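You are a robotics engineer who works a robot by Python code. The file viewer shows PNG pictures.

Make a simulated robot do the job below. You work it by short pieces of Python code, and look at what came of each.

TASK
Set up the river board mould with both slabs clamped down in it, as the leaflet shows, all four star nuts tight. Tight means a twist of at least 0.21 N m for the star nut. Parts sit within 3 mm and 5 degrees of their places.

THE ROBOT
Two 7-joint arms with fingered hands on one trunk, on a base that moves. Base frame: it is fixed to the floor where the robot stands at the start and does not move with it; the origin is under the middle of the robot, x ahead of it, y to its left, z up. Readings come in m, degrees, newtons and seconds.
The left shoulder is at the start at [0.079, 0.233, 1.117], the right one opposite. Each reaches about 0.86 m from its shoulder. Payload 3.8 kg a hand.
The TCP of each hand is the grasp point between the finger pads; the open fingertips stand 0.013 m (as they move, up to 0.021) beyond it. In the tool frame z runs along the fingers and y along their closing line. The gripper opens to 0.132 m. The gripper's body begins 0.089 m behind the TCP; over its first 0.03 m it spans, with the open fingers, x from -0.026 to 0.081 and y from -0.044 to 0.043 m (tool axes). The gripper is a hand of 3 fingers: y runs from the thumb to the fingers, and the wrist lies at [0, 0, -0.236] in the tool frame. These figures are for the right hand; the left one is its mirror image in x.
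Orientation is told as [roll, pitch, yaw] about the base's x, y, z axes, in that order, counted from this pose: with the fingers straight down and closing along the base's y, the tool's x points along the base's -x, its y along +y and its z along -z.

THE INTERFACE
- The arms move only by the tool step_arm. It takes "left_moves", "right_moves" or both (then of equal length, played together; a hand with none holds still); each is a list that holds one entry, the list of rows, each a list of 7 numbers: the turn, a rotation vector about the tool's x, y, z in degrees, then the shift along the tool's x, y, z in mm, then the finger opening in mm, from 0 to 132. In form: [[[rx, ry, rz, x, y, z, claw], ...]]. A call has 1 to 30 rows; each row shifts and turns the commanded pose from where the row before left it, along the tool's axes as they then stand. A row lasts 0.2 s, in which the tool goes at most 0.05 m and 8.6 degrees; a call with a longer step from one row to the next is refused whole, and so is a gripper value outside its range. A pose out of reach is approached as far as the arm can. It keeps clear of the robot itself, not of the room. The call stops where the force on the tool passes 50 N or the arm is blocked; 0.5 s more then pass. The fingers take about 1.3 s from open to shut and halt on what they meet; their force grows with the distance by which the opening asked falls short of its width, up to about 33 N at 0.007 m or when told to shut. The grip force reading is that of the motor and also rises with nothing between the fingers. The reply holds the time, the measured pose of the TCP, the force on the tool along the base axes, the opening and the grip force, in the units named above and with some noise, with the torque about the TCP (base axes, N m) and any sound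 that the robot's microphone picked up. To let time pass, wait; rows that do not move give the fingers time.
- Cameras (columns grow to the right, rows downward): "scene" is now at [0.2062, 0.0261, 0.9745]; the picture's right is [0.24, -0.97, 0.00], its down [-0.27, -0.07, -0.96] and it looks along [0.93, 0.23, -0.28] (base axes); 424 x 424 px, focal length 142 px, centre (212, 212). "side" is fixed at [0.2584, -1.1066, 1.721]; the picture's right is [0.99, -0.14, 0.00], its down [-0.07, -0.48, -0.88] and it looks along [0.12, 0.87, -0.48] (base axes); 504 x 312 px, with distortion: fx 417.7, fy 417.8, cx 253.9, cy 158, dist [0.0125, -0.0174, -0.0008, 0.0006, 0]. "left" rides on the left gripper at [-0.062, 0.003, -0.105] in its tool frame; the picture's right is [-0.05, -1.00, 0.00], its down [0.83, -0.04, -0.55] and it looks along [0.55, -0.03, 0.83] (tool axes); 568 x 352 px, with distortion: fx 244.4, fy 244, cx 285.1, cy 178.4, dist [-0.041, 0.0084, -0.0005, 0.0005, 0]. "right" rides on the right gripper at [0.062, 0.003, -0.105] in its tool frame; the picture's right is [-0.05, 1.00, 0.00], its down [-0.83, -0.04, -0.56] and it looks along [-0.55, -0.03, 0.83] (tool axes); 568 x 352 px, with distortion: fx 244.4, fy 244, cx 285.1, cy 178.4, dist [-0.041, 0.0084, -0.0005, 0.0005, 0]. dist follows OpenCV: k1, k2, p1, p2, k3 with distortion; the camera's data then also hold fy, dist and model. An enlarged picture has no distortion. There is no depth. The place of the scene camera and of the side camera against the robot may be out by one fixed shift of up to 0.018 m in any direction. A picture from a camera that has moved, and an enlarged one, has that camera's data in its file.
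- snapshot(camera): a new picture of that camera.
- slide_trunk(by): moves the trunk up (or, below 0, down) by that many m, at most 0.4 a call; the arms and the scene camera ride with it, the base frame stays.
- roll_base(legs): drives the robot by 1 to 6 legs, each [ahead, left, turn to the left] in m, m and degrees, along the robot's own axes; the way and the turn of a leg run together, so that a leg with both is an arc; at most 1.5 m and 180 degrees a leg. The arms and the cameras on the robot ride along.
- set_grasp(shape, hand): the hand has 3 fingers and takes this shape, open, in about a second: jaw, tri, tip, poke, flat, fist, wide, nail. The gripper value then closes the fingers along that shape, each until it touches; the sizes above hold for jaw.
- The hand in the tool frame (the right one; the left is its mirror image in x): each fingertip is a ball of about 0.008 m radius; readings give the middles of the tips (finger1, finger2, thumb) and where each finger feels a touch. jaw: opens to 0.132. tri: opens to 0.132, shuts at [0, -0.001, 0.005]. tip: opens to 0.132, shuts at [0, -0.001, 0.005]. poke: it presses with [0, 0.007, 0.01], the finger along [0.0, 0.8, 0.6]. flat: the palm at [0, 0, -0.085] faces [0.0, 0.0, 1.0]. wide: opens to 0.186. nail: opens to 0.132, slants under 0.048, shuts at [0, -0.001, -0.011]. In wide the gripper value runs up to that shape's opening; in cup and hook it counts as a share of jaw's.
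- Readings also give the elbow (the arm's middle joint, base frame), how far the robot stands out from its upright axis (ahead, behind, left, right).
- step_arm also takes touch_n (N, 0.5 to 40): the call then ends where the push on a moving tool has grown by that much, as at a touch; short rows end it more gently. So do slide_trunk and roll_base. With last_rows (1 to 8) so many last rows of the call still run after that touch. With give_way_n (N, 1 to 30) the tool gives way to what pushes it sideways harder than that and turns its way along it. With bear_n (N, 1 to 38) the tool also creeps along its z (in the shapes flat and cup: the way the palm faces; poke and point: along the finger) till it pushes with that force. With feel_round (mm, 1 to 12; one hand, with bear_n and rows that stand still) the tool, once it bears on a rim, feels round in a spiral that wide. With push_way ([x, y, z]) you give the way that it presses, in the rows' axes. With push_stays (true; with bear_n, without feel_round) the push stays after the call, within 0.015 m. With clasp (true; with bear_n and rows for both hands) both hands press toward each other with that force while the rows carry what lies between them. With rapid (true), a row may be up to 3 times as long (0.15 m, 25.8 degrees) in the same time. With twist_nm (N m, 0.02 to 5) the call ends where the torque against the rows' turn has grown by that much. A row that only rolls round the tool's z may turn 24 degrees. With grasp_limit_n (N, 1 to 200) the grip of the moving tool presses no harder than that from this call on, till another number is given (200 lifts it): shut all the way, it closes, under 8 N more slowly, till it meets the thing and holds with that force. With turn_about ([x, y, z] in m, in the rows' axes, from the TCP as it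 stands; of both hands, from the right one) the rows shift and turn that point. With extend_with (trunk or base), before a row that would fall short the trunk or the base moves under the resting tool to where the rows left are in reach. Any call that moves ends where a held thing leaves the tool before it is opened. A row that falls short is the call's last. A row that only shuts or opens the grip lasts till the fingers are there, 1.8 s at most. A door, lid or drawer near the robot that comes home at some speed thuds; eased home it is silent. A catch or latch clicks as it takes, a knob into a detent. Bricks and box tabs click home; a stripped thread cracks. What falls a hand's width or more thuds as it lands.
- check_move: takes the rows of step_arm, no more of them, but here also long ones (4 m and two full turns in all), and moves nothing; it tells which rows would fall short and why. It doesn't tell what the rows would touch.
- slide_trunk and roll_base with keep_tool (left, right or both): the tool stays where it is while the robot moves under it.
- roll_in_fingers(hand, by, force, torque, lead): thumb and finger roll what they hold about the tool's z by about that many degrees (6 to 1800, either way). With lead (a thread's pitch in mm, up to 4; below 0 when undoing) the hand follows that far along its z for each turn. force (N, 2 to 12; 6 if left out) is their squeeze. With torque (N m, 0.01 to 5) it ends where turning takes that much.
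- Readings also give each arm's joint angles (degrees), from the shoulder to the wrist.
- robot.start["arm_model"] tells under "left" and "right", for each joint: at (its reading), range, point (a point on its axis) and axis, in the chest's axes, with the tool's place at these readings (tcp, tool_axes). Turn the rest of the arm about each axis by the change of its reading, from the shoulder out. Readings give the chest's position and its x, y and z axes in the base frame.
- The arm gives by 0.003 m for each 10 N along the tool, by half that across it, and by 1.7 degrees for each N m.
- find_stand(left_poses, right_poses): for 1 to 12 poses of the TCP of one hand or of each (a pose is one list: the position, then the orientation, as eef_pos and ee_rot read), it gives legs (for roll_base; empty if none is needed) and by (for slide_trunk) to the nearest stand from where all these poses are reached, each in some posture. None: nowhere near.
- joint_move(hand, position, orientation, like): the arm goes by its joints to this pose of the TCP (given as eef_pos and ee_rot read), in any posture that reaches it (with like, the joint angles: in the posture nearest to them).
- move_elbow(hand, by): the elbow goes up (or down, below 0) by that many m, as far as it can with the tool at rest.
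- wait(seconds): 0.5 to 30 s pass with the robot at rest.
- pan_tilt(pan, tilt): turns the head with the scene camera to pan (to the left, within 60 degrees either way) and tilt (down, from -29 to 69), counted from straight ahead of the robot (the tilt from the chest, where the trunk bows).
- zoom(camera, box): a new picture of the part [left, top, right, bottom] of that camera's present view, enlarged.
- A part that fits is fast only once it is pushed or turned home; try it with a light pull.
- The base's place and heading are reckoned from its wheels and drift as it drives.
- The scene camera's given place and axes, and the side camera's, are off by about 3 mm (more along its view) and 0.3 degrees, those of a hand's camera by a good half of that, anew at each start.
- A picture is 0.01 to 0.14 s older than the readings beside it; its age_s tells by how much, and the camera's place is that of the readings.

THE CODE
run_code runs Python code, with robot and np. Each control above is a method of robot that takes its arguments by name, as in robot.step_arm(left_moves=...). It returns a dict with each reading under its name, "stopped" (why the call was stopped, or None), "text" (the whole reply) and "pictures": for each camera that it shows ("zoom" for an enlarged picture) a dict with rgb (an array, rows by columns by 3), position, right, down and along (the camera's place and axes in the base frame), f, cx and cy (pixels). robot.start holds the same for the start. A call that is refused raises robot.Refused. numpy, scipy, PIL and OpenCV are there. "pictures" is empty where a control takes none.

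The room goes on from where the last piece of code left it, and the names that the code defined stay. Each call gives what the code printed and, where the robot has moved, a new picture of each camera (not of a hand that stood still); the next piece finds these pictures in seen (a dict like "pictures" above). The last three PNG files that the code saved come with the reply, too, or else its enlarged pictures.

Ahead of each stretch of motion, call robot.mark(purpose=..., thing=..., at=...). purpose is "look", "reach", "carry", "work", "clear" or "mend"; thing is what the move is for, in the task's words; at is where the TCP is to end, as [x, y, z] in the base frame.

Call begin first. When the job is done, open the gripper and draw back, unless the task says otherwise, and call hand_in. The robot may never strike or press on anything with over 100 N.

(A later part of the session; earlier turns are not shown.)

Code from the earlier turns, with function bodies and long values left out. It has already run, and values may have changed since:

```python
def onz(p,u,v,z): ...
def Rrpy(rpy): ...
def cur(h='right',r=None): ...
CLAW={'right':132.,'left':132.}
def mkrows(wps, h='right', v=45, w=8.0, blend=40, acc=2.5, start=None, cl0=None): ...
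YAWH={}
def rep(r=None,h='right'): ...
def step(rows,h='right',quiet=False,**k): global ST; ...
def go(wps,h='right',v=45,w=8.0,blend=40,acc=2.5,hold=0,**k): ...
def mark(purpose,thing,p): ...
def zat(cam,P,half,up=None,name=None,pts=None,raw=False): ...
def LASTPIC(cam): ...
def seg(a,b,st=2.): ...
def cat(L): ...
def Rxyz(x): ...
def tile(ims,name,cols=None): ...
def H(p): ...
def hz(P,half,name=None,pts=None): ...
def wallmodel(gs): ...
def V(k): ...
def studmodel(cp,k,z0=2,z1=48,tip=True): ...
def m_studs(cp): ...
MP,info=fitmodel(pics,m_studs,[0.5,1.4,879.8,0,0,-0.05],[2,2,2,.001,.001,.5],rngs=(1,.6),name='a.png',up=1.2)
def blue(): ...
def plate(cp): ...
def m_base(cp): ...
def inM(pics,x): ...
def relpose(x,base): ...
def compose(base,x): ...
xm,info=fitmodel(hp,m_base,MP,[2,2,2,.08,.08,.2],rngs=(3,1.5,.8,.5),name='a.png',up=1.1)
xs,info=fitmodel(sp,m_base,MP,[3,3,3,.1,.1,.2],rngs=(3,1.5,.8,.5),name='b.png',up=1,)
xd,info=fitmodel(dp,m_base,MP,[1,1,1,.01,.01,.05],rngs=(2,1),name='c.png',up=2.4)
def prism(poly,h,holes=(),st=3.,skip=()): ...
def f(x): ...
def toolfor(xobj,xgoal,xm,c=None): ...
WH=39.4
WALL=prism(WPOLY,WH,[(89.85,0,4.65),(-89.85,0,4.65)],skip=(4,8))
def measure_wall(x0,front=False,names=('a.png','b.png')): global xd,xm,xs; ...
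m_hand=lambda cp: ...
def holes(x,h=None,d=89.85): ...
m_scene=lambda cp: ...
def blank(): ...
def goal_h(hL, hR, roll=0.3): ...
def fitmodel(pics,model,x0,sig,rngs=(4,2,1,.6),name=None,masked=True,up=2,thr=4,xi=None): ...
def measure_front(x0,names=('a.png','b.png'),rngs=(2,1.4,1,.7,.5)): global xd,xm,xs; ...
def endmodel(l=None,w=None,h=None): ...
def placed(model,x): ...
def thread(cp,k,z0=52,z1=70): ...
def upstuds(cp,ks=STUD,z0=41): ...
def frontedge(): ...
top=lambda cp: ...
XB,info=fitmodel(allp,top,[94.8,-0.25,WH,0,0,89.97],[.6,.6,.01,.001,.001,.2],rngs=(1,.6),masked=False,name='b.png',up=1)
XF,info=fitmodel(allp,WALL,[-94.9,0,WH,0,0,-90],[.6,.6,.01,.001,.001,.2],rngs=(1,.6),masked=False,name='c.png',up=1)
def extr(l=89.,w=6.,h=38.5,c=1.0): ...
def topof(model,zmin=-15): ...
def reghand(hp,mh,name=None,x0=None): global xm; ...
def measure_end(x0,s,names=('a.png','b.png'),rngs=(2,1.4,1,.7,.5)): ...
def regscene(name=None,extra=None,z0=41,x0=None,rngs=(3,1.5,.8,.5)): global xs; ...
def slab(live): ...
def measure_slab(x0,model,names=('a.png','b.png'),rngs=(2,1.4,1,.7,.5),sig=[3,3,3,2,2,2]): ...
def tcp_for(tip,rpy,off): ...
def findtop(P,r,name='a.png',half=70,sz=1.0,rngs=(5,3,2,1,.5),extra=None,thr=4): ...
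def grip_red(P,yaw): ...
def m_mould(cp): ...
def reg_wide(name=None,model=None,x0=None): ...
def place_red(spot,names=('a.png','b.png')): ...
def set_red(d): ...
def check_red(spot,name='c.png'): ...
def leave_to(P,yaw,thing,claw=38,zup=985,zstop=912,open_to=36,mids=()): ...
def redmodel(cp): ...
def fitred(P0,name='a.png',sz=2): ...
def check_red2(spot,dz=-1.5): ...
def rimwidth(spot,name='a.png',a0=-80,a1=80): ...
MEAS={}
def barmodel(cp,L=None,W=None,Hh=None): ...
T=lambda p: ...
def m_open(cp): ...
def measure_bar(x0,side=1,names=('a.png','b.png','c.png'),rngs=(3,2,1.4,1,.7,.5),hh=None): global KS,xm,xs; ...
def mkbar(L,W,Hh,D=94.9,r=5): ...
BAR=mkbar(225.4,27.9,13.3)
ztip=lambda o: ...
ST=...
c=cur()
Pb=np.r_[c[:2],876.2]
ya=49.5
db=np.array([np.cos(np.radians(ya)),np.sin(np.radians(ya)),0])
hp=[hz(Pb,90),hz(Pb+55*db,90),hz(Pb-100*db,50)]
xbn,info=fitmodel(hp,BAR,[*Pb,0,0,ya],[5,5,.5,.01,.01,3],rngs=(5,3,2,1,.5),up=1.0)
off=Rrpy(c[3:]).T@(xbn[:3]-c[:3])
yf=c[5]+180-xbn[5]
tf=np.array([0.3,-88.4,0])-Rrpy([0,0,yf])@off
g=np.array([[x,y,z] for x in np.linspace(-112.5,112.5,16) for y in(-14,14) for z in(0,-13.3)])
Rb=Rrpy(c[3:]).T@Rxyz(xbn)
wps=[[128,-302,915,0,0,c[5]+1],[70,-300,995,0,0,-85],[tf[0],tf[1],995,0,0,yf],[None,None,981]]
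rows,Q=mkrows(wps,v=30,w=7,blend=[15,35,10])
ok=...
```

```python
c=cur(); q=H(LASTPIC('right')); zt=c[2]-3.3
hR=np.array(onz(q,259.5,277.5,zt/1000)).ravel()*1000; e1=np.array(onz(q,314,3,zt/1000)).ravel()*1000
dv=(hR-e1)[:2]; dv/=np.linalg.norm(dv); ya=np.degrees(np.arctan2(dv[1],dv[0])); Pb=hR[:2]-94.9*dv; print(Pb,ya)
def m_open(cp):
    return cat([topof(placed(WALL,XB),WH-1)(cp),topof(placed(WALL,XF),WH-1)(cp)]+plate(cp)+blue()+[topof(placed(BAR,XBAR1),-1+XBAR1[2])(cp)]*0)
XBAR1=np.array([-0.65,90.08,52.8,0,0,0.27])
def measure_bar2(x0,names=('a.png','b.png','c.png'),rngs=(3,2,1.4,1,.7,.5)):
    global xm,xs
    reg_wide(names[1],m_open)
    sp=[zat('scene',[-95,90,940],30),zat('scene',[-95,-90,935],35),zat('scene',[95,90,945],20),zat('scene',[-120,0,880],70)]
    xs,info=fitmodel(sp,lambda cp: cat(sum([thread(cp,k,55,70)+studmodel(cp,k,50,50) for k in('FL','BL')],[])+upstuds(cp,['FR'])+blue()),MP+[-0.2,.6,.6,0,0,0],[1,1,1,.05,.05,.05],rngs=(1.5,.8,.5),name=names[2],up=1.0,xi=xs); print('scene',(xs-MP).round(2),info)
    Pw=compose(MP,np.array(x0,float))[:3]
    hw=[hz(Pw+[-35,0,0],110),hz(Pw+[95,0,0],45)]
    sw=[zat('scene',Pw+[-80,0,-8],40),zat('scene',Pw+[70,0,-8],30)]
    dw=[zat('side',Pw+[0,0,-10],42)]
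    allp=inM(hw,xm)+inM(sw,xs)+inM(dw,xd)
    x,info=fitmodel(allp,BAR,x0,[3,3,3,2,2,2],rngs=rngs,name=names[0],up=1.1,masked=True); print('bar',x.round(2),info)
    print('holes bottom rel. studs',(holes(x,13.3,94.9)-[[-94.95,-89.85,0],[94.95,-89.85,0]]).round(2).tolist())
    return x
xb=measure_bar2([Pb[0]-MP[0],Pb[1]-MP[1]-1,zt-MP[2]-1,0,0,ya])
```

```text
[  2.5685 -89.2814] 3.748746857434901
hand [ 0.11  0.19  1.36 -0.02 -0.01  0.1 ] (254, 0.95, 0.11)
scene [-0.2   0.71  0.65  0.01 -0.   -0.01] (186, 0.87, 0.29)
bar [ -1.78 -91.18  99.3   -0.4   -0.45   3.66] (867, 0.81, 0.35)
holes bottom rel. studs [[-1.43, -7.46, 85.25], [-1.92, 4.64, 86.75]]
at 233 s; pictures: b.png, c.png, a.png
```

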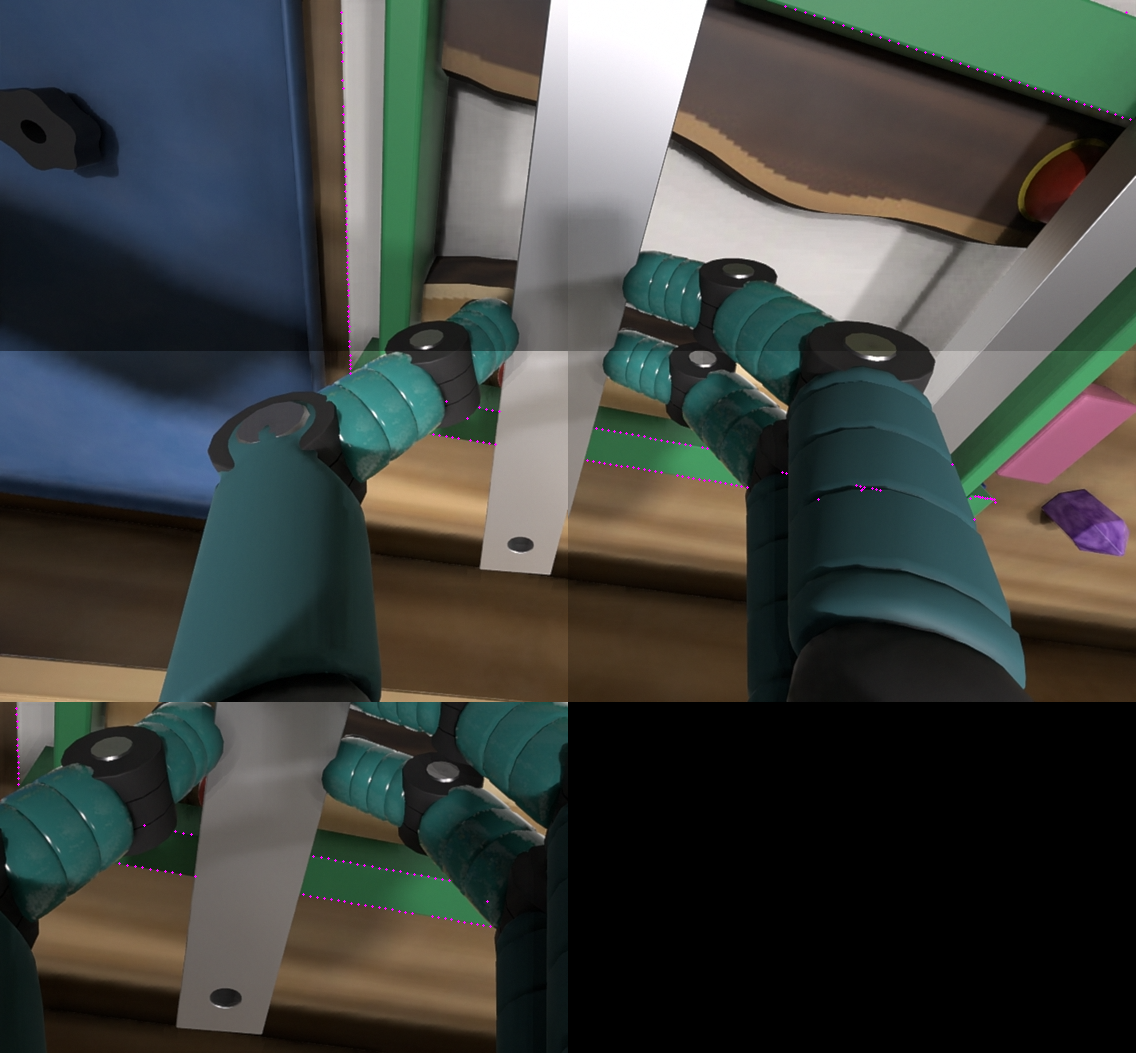

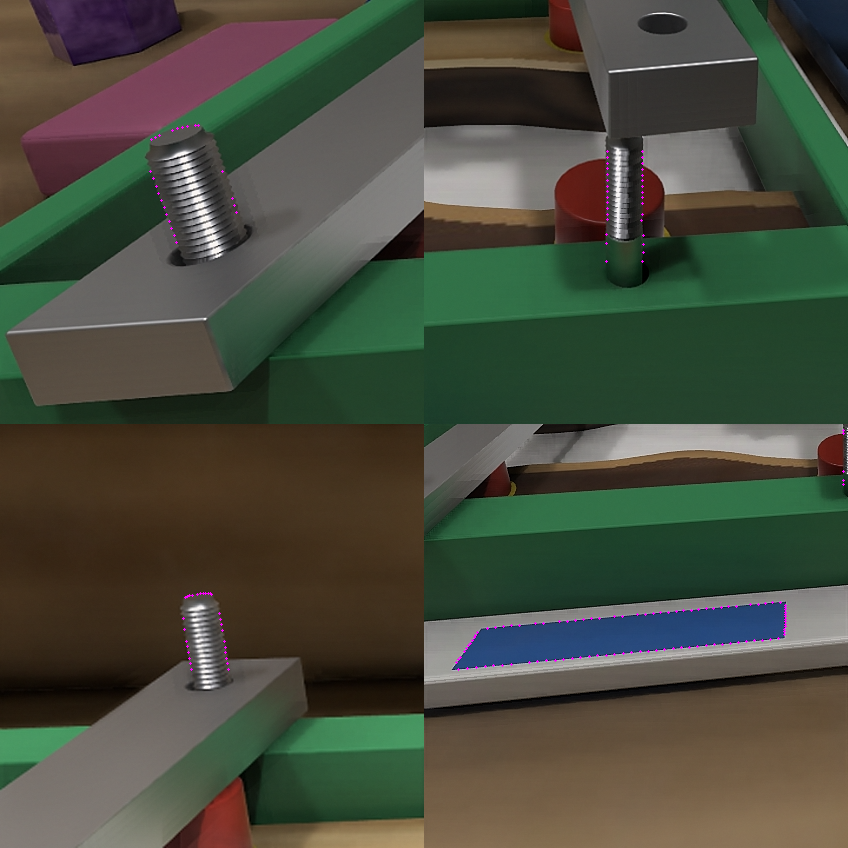

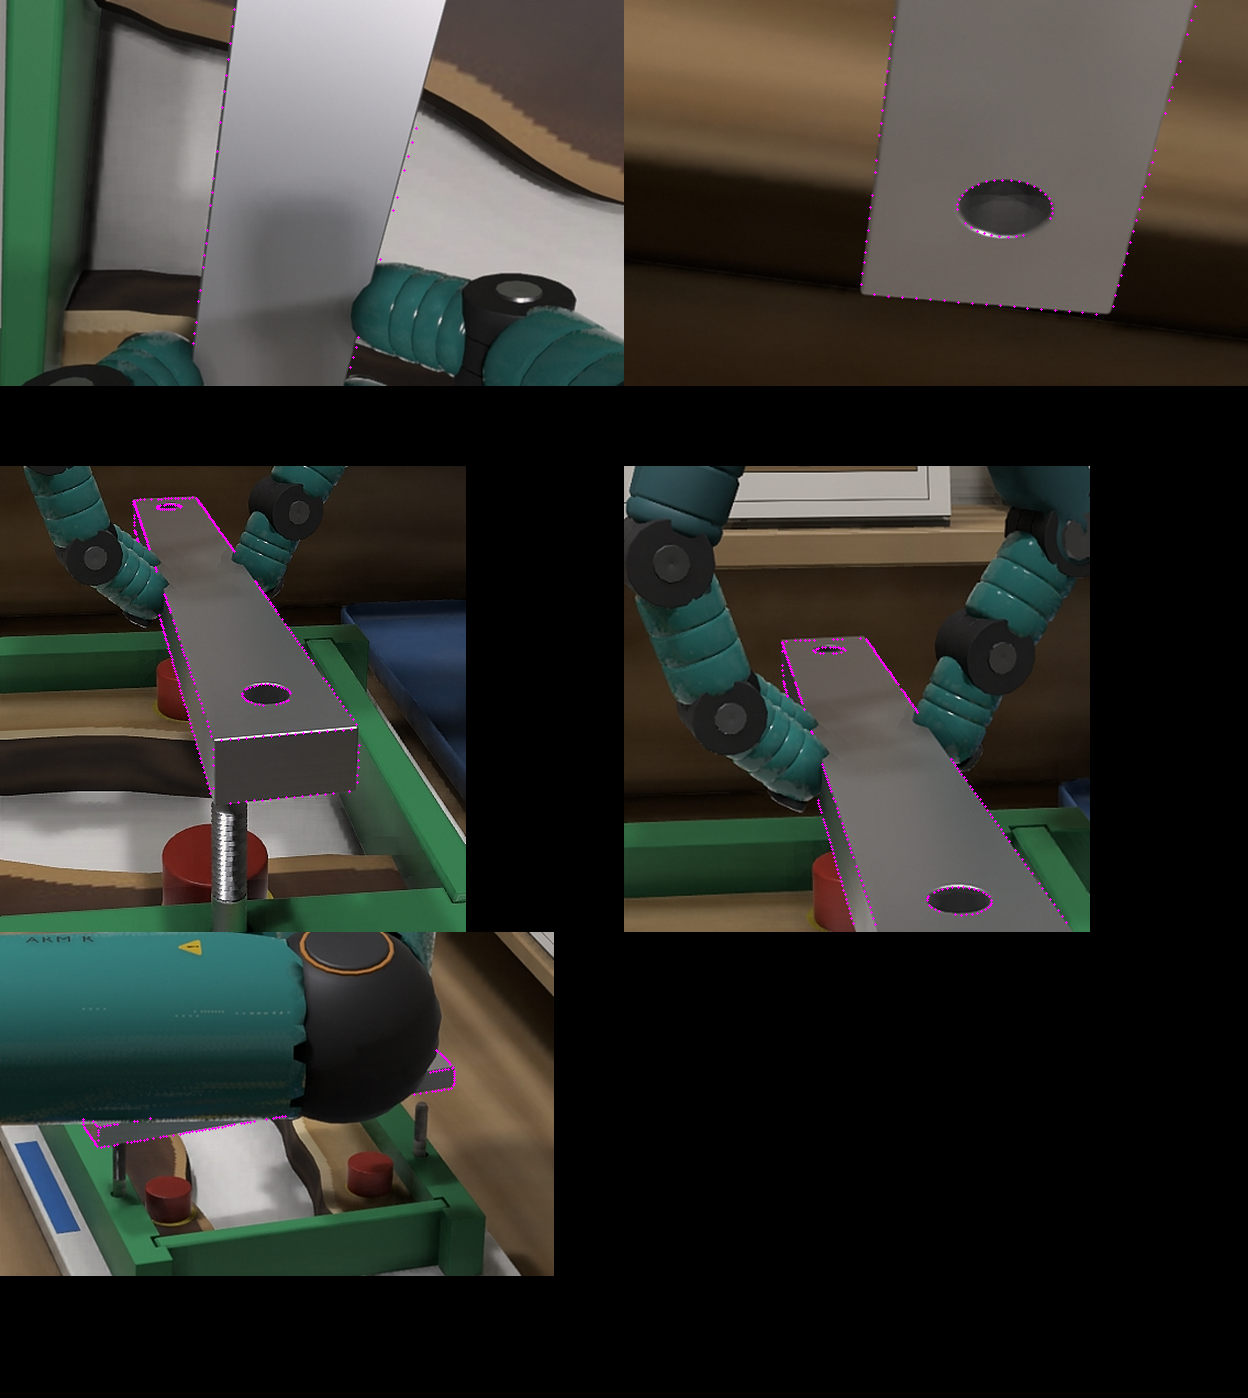

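```python
t1=toolfor(xb,[0,-89.85,90.5,0,0,0],xm); print(t1)
rows,_=mkrows([t1],v=3,w=1.3,acc=0); step(rows+[[0,0,0,0,0,0,0]])
xb=measure_bar2([0,-89.85,90.5,0,0,0],names=('a.png',None,None),rngs=(2,1.4,1,.7,.5))
```

```text
[  1.9008 -86.4766 973.0018   0.6874  -0.1501  13.1104]
t 233.7 pose [  1.  -86.1 973.1   0.8  -0.1  13. ] F [-0.2 -0.1 -2.6] M [0.0, 0.01, 0.01] w 0.0272 gf 32.9 q [ 91.  48. -59. 103.  90. -99. -19.] elb [ -58. -377. 1158.] stop None ["right joints allow a turn about the tool's z of: [190.0, -150.0]"] [('right_touch', [[0.0125, 0.0155, 0.0032], [-0.0097, 0.0103, 0.004], [-0.0008, -0.0157, 0.003]])]
hand [ 0.94  1.61  1.54  0.   -0.   -0.09] (254, 0.95, 0.12)
scene [-0.16  0.51  0.71  0.01  0.   -0.01] (165, 0.92, 0.21)
bar [ -1.76 -90.1   90.81  -0.04   0.15   0.04] (631, 0.82, 0.29)
holes bottom rel. studs [[-1.75, -0.32, 77.75], [-1.85, -0.2, 77.27]]
at 234 s; pictures: scene, right, side, a.png
```

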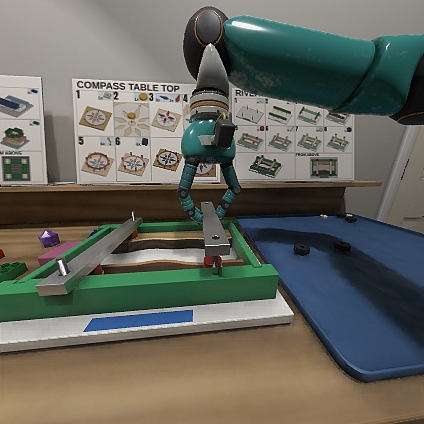

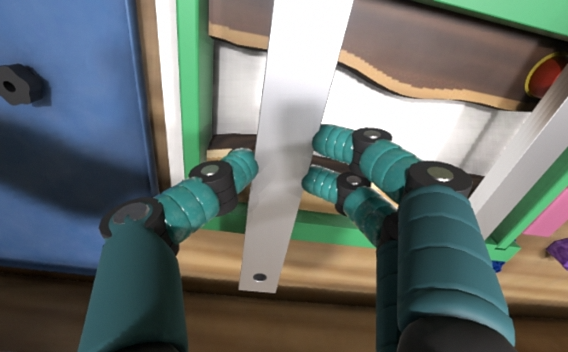

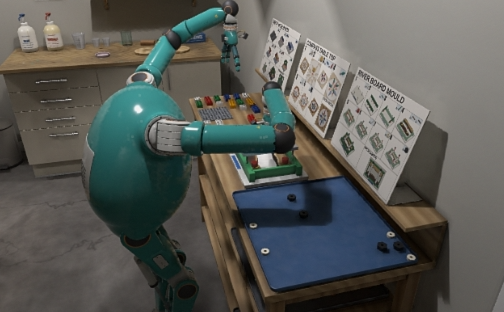

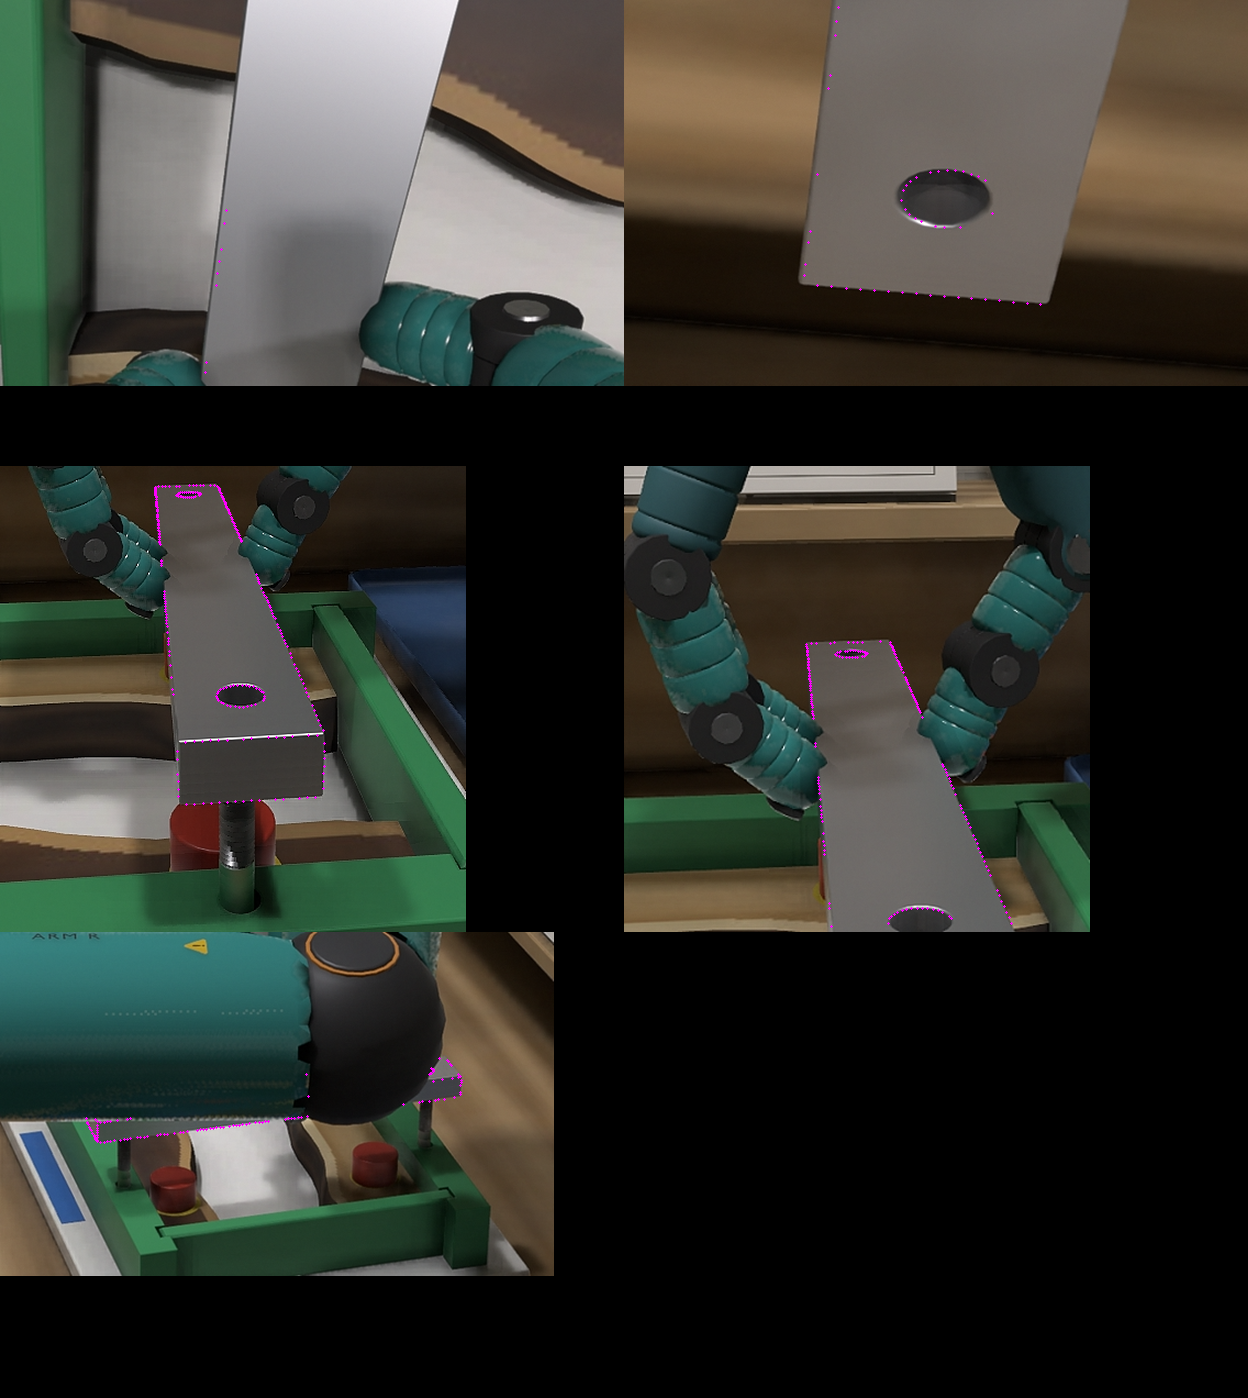

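```python
Pw=compose(MP,xb)[:3]
dw=[zat('side',Pw+[-95,0,-25],20),zat('side',Pw+[95,0,-25],20)]
xd2,info=fitmodel(dw,lambda cp: cat(sum([studmodel(cp,k,41,50,tip=False)+thread(cp,k,52,68) for k in('FR','BR')],[])),xd,[1,1e-3,1e-3,1e-3,1e-3,1e-3],rngs=(2,1,.7),name='b.png',up=1.2,masked=False); print((xd2-xd).round(2),info)
ends=lambda cp: cat([seg([s*112.7,-13.95,-1],[s*112.7,-13.95,-12.3],.5) for s in(-1,1)]+[seg([112.7,-13,0],[112.7,13,0],1),seg([-112.7,-13,-13.3],[-112.7,5,-13.3],1)])
x,info=fitmodel(inM(dw,xd2),ends,xb,[3,1e-3,1e-3,1e-3,1e-3,1e-3],rngs=(3,2,1,.7),name='a.png',up=1.2,masked=False); print(x.round(2),info)
sw=[zat('scene',Pw+[-95,0,-8],24),zat('scene',Pw+[-80,0,-8],40),zat('scene',Pw+[70,0,-8],30)]
x,info=fitmodel(inM(sw,xs),BAR,xb,[3,3,3,2,2,2],rngs=(2,1,.7,.4),name='c.png',up=1.0); print(x.round(2),info)
```

```text
[ 0.06 -0.   -0.    0.    0.   -0.  ] (44, 0.98, 0.32)
[ -1.48 -90.1   90.81  -0.04   0.15   0.04] (67, 0.88, 0.57)
[ -0.59 -90.18  90.59   0.15  -0.08   0.13] (627, 0.93, 0.18)
at 234 s; pictures: b.png, a.png, c.png
```

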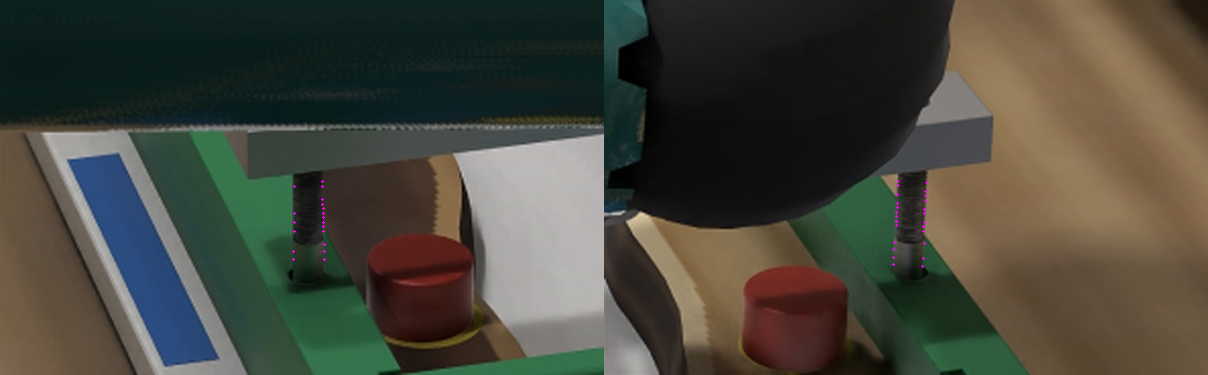

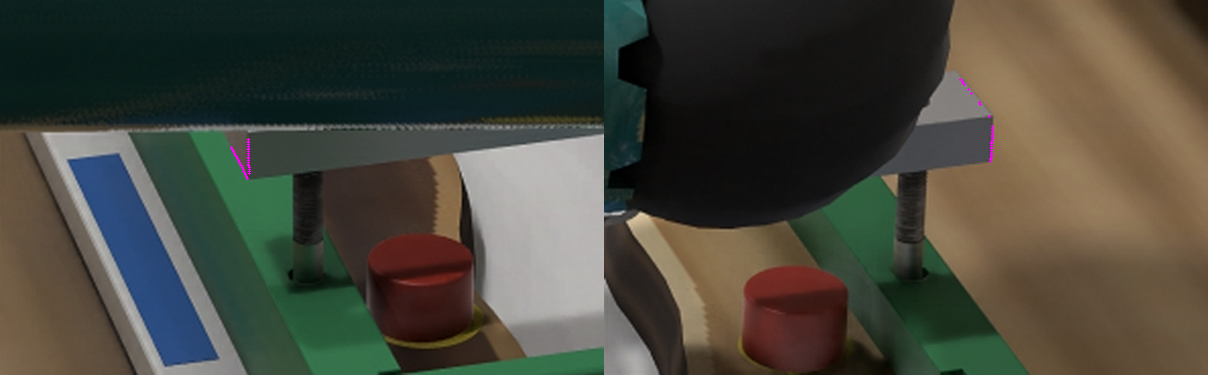

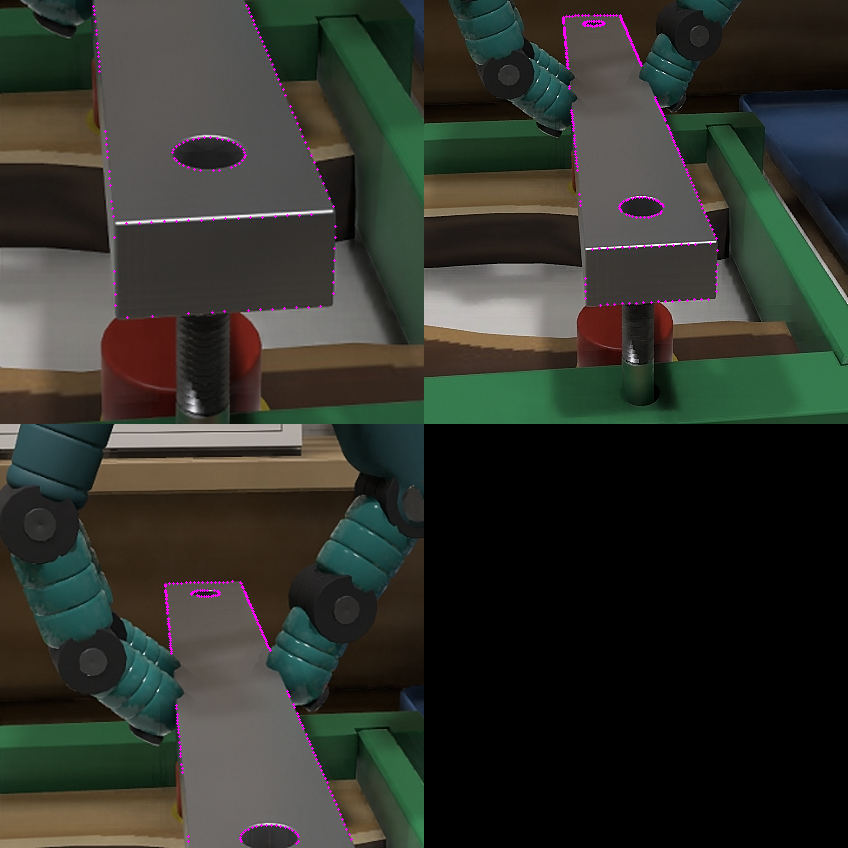

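```python
c=cur(); t1=c+[1.5,0.3,-2,0,0,0]; t2=t1-[0,0,19,0,0,0]
rows,_=mkrows([t1],v=2,w=1,acc=0); rows1,_=mkrows([t2],v=3.8,acc=0,start=t1)
step(rows+rows1,touch_n=4)
c2=cur(); xb=measure_bar2([0,-89.85,90.7+c2[2]-c[2],0,0,0],names=('a.png',None,None),rngs=(2,1.4,1,.7,.5))
```

```text
t 235.5 pose [  2.5 -84.3 951.5   0.8  -0.1  13. ] F [ 0.1 -0.1 -2.9] M [-0.04, 0.02, -0.01] w 0.0272 gf 32.9 q [ 90.  47. -61. 102.  88. -97. -20.] elb [ -65. -379. 1151.] stop None ["right joints allow a turn about the tool's z of: [190.0, -150.0]"] [('right_touch', [[0.0132, 0.0153, 0.004], [-0.0098, 0.0107, 0.0044], [-0.0014, -0.0156, 0.0028]])]
hand [-0.28  2.07  1.49 -0.02 -0.01  0.14] (244, 0.95, 0.15)
scene [-0.07  0.53  0.58  0.    0.02 -0.  ] (162, 0.9, 0.21)
bar [  0.72 -89.47  68.82  -0.41   0.13  -0.05] (687, 0.74, 0.43)
holes bottom rel. studs [[0.74, 0.37, 55.74], [0.64, 0.21, 55.29]]
at 236 s; pictures: scene, right, side, a.png
```

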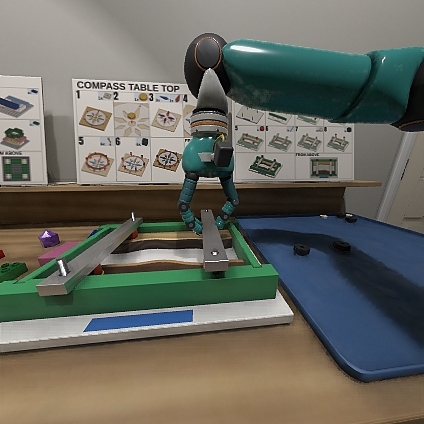

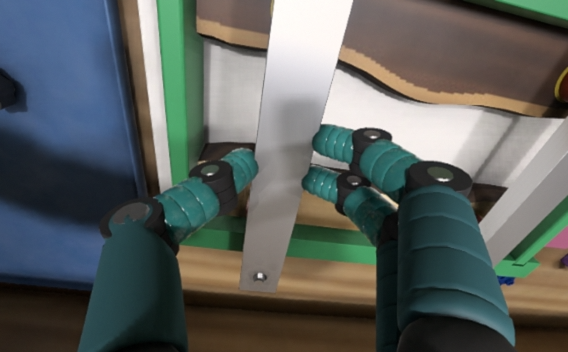

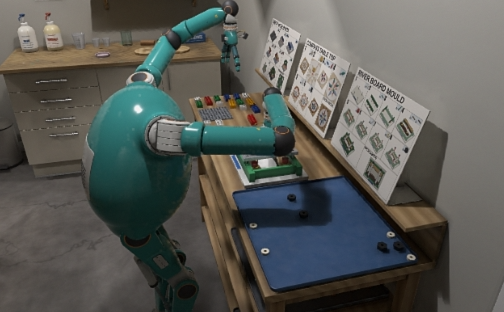

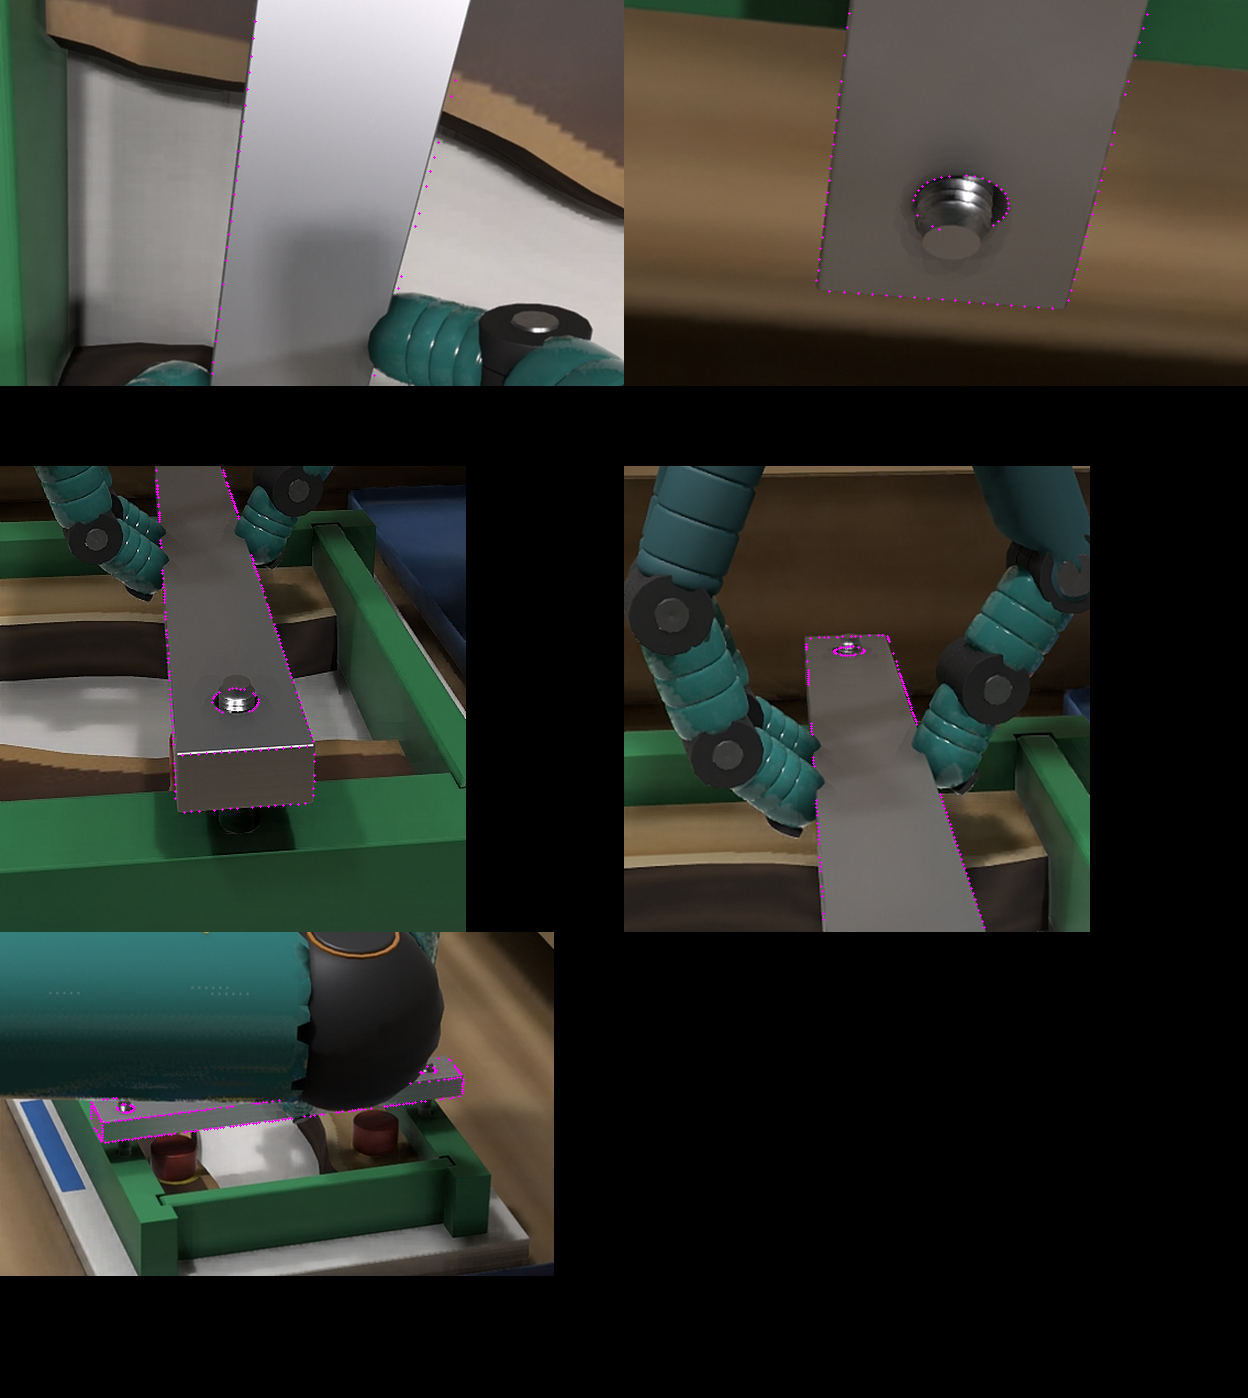

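```python
c=cur(); t1=c+[-0.4,-0.15,-2.5,0,0,0]; t2=t1-[0,0,16.5,0,0,0]
rows,_=mkrows([t1],v=2.6,w=1,acc=0); rows1,_=mkrows([t2],v=2.8,acc=0,start=t1)
step(rows+rows1,touch_n=4)
c2=cur(); xb=measure_bar2([0,-89.85,68.8+c2[2]-c[2],0,0,0],names=('a.png',None,None),rngs=(2,1.4,1,.7,.5))
```

```text
t 236.9 pose [  0.6 -86.2 947.4   0.8  -0.1  13. ] F [-0.2  0.6 -2.6] M [-0.01, -0.01, -0.01] w 0.027 gf 33.7 q [ 89.  47. -62. 103.  87. -96. -20.] elb [ -60. -379. 1147.] stop stopped in row 5 (right hand): the force on the tool changed by as much as was asked; the commanded pose now lies on the row's line, as far along as the tool got ["right joints allow a turn about the tool's z of: [190.0, -150.0]", "stopped in row 5 (right hand): the force on the tool changed by as much as was asked; the commanded pose now lies on the row's line, as far along as the tool got"] [('right_touch', [[0.0132, 0.0163, 0.0045], [-0.0103, 0.0118, 0.004], [-0.0004, -0.0164, 0.0031]])]
hand [-1.32 -0.04  3.19 -0.02  0.    0.1 ] (323, 0.97, 0.2)
scene [-0.37  0.49  0.85  0.    0.01 -0.01] (174, 0.87, 0.27)
bar [ -0.05 -89.03  63.31  -0.37  -0.14  -0.22] (693, 0.73, 0.47)
holes bottom rel. studs [[0.03, 1.09, 49.79], [-0.07, 0.37, 50.24]]
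at 237 s; pictures: scene, right, side, a.png
```

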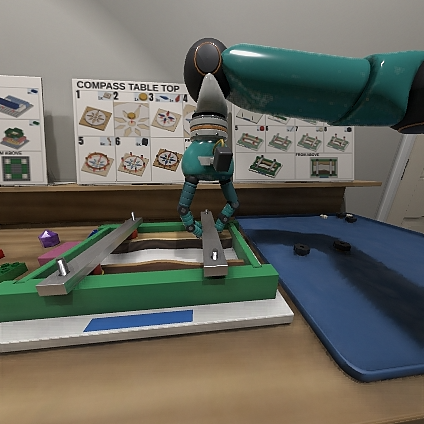

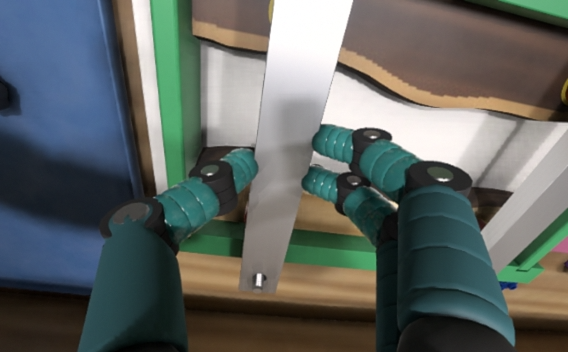

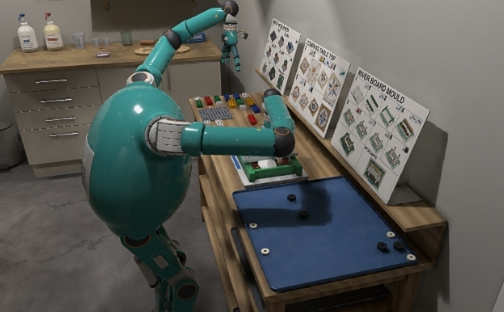

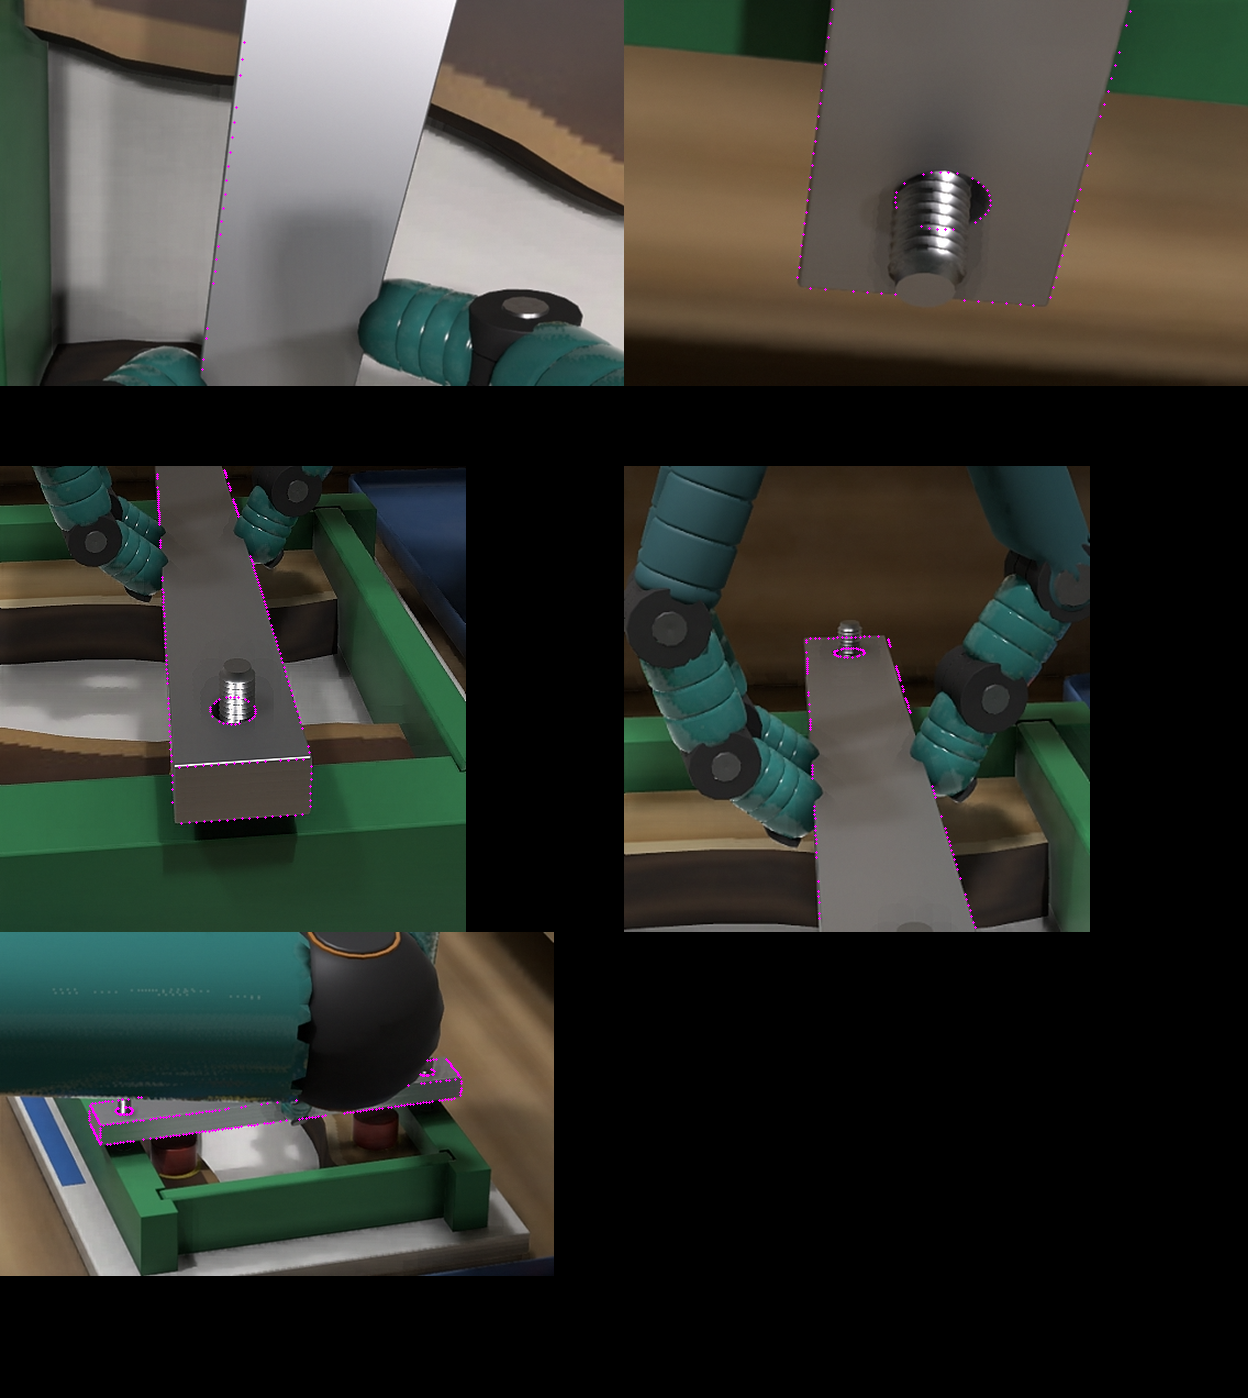

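```python
c=cur(); t1=c+[0,-0.9,0,0,0,0]; t2=t1-[0,0,14,0,0,0]
rows,_=mkrows([t1],v=3,w=1,acc=0); rows1,_=mkrows([t2],v=2.5,acc=0,start=t1)
step(rows+rows1,touch_n=5)
c2=cur(); xb=measure_bar2([0,-89.85,63.3+c2[2]-c[2]+0.7,0,0,0],names=('a.png',None,None),rngs=(2,1.4,1,.7,.5))
```

```text
t 239.1 pose [  1.  -86.7 934.9   0.8  -0.1  12.9] F [ 0.3 -0.5 -2.8] M [0.04, -0.01, -0.05] w 0.027 gf 33.1 q [ 88.  47. -62. 103.  86. -96. -20.] elb [ -63. -378. 1138.] stop stopped in row 7 (right hand): the force on the tool changed by as much as was asked; the commanded pose now lies on the row's line, as far along as the tool got ["right joints allow a turn about the tool's z of: [190.0, -150.0]", "stopped in row 7 (right hand): the force on the tool changed by as much as was asked; the commanded pose now lies on the row's line, as far along as the tool got"] [('right_touch', [[0.013, 0.0158, 0.0038], [-0.0101, 0.0107, 0.0041], [-0.0011, -0.0164, 0.0025]])]
hand [-0.74  0.55  0.62 -0.02 -0.01  0.12] (225, 0.96, 0.14)
scene [-0.23  0.52  0.78  0.    0.01 -0.  ] (179, 0.88, 0.2)
bar [ -0.44 -90.12  53.34  -0.6    0.14   0.03] (657, 0.75, 0.51)
holes bottom rel. studs [[-0.42, -0.46, 40.28], [-0.53, -0.37, 39.8]]
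at 239 s; pictures: scene, right, side, a.png
```

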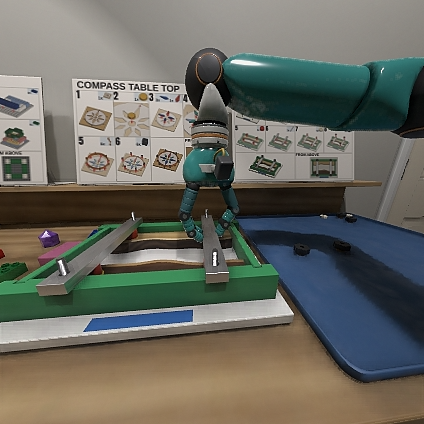

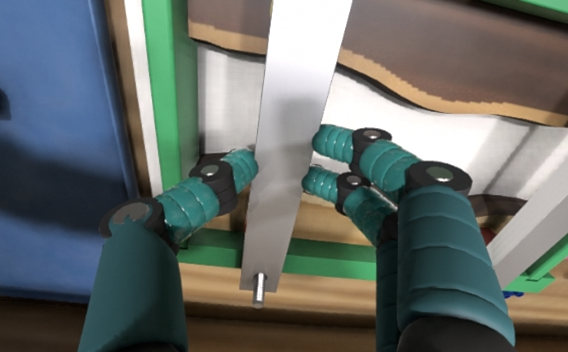

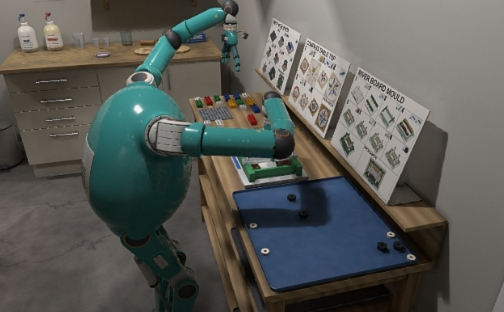

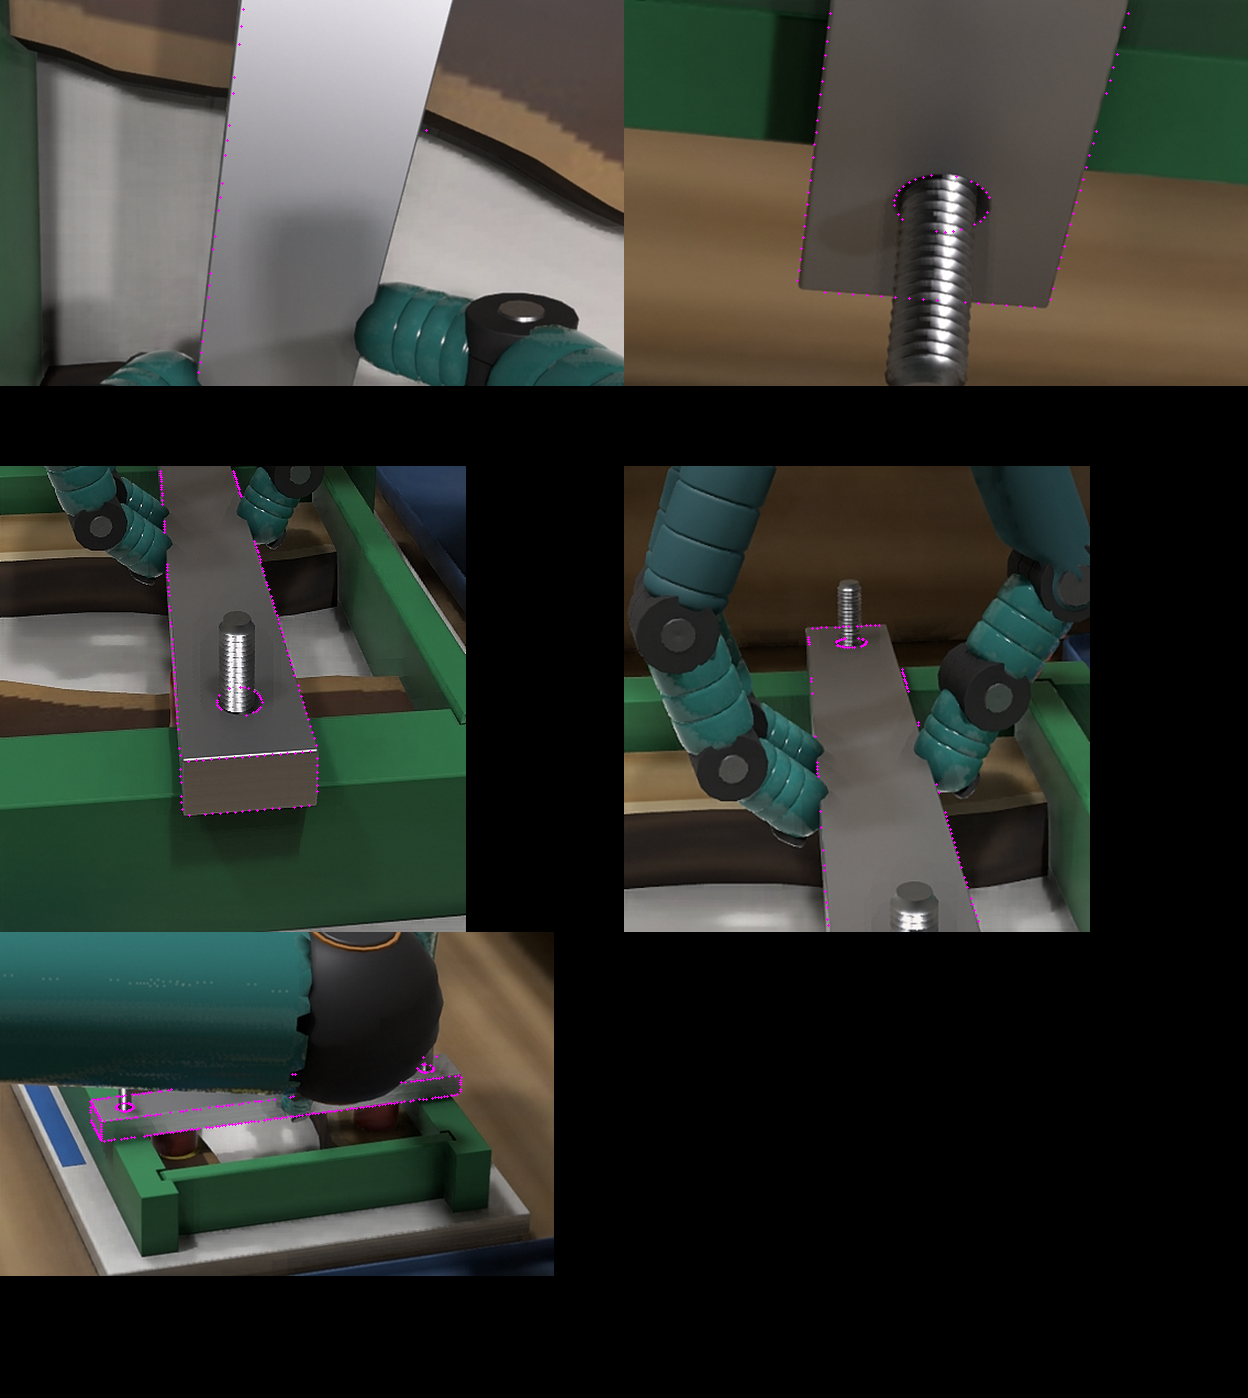

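```python
XBAR2=xb.copy()
c=cur(); mark("clear","clamp bar",[c[0],c[1],990])
step([[0,0,0,0,0,0,38]],quiet=True)
P=MEAS['w1']; mark("reach","washer",[P[0],P[1],866])
go([[c[0],c[1],992,0,0,c[5]],[P[0]+10,P[1]+30,985,0,0,0,70],[P[0],P[1],915,0,0,0,70]],blend=[22,45],v=42,w=7.5)
ST=robot.set_grasp(shape='nail',hand='right'); CLAW['right']=132; rep(); print(ST['right_fingertips'])
```

```text
t 244.1 pose [-160.1 -415.4  917.6   -0.1    0.3    0.1] F [ 0.6 -0.5  0.1] M [-0.02, 0.01, 0.03] w 0.0686 gf 0.1 q [ 32. 130. -42. 143. 102. -49. -42.] elb [-333. -567. 1344.] stop None ["right joints allow a turn about the tool's z of: [220.0, -130.0]"] []
t 245.0 pose [-160.1 -415.2  917.7   -0.1    0.3    0.1] F [-0.7  0.4 -0.6] M [0.0, -0.02, -0.04] w 0.1321 gf 0.1 q [ 32. 130. -42. 144. 101. -50. -42.] elb [-333. -567. 1344.] stop None [] []
[[0.0115, 0.074, 0.006], [-0.0113, 0.0729, 0.0056], [-0.0001, -0.0748, 0.0047]]
at 245 s; pictures: scene, right, side
```

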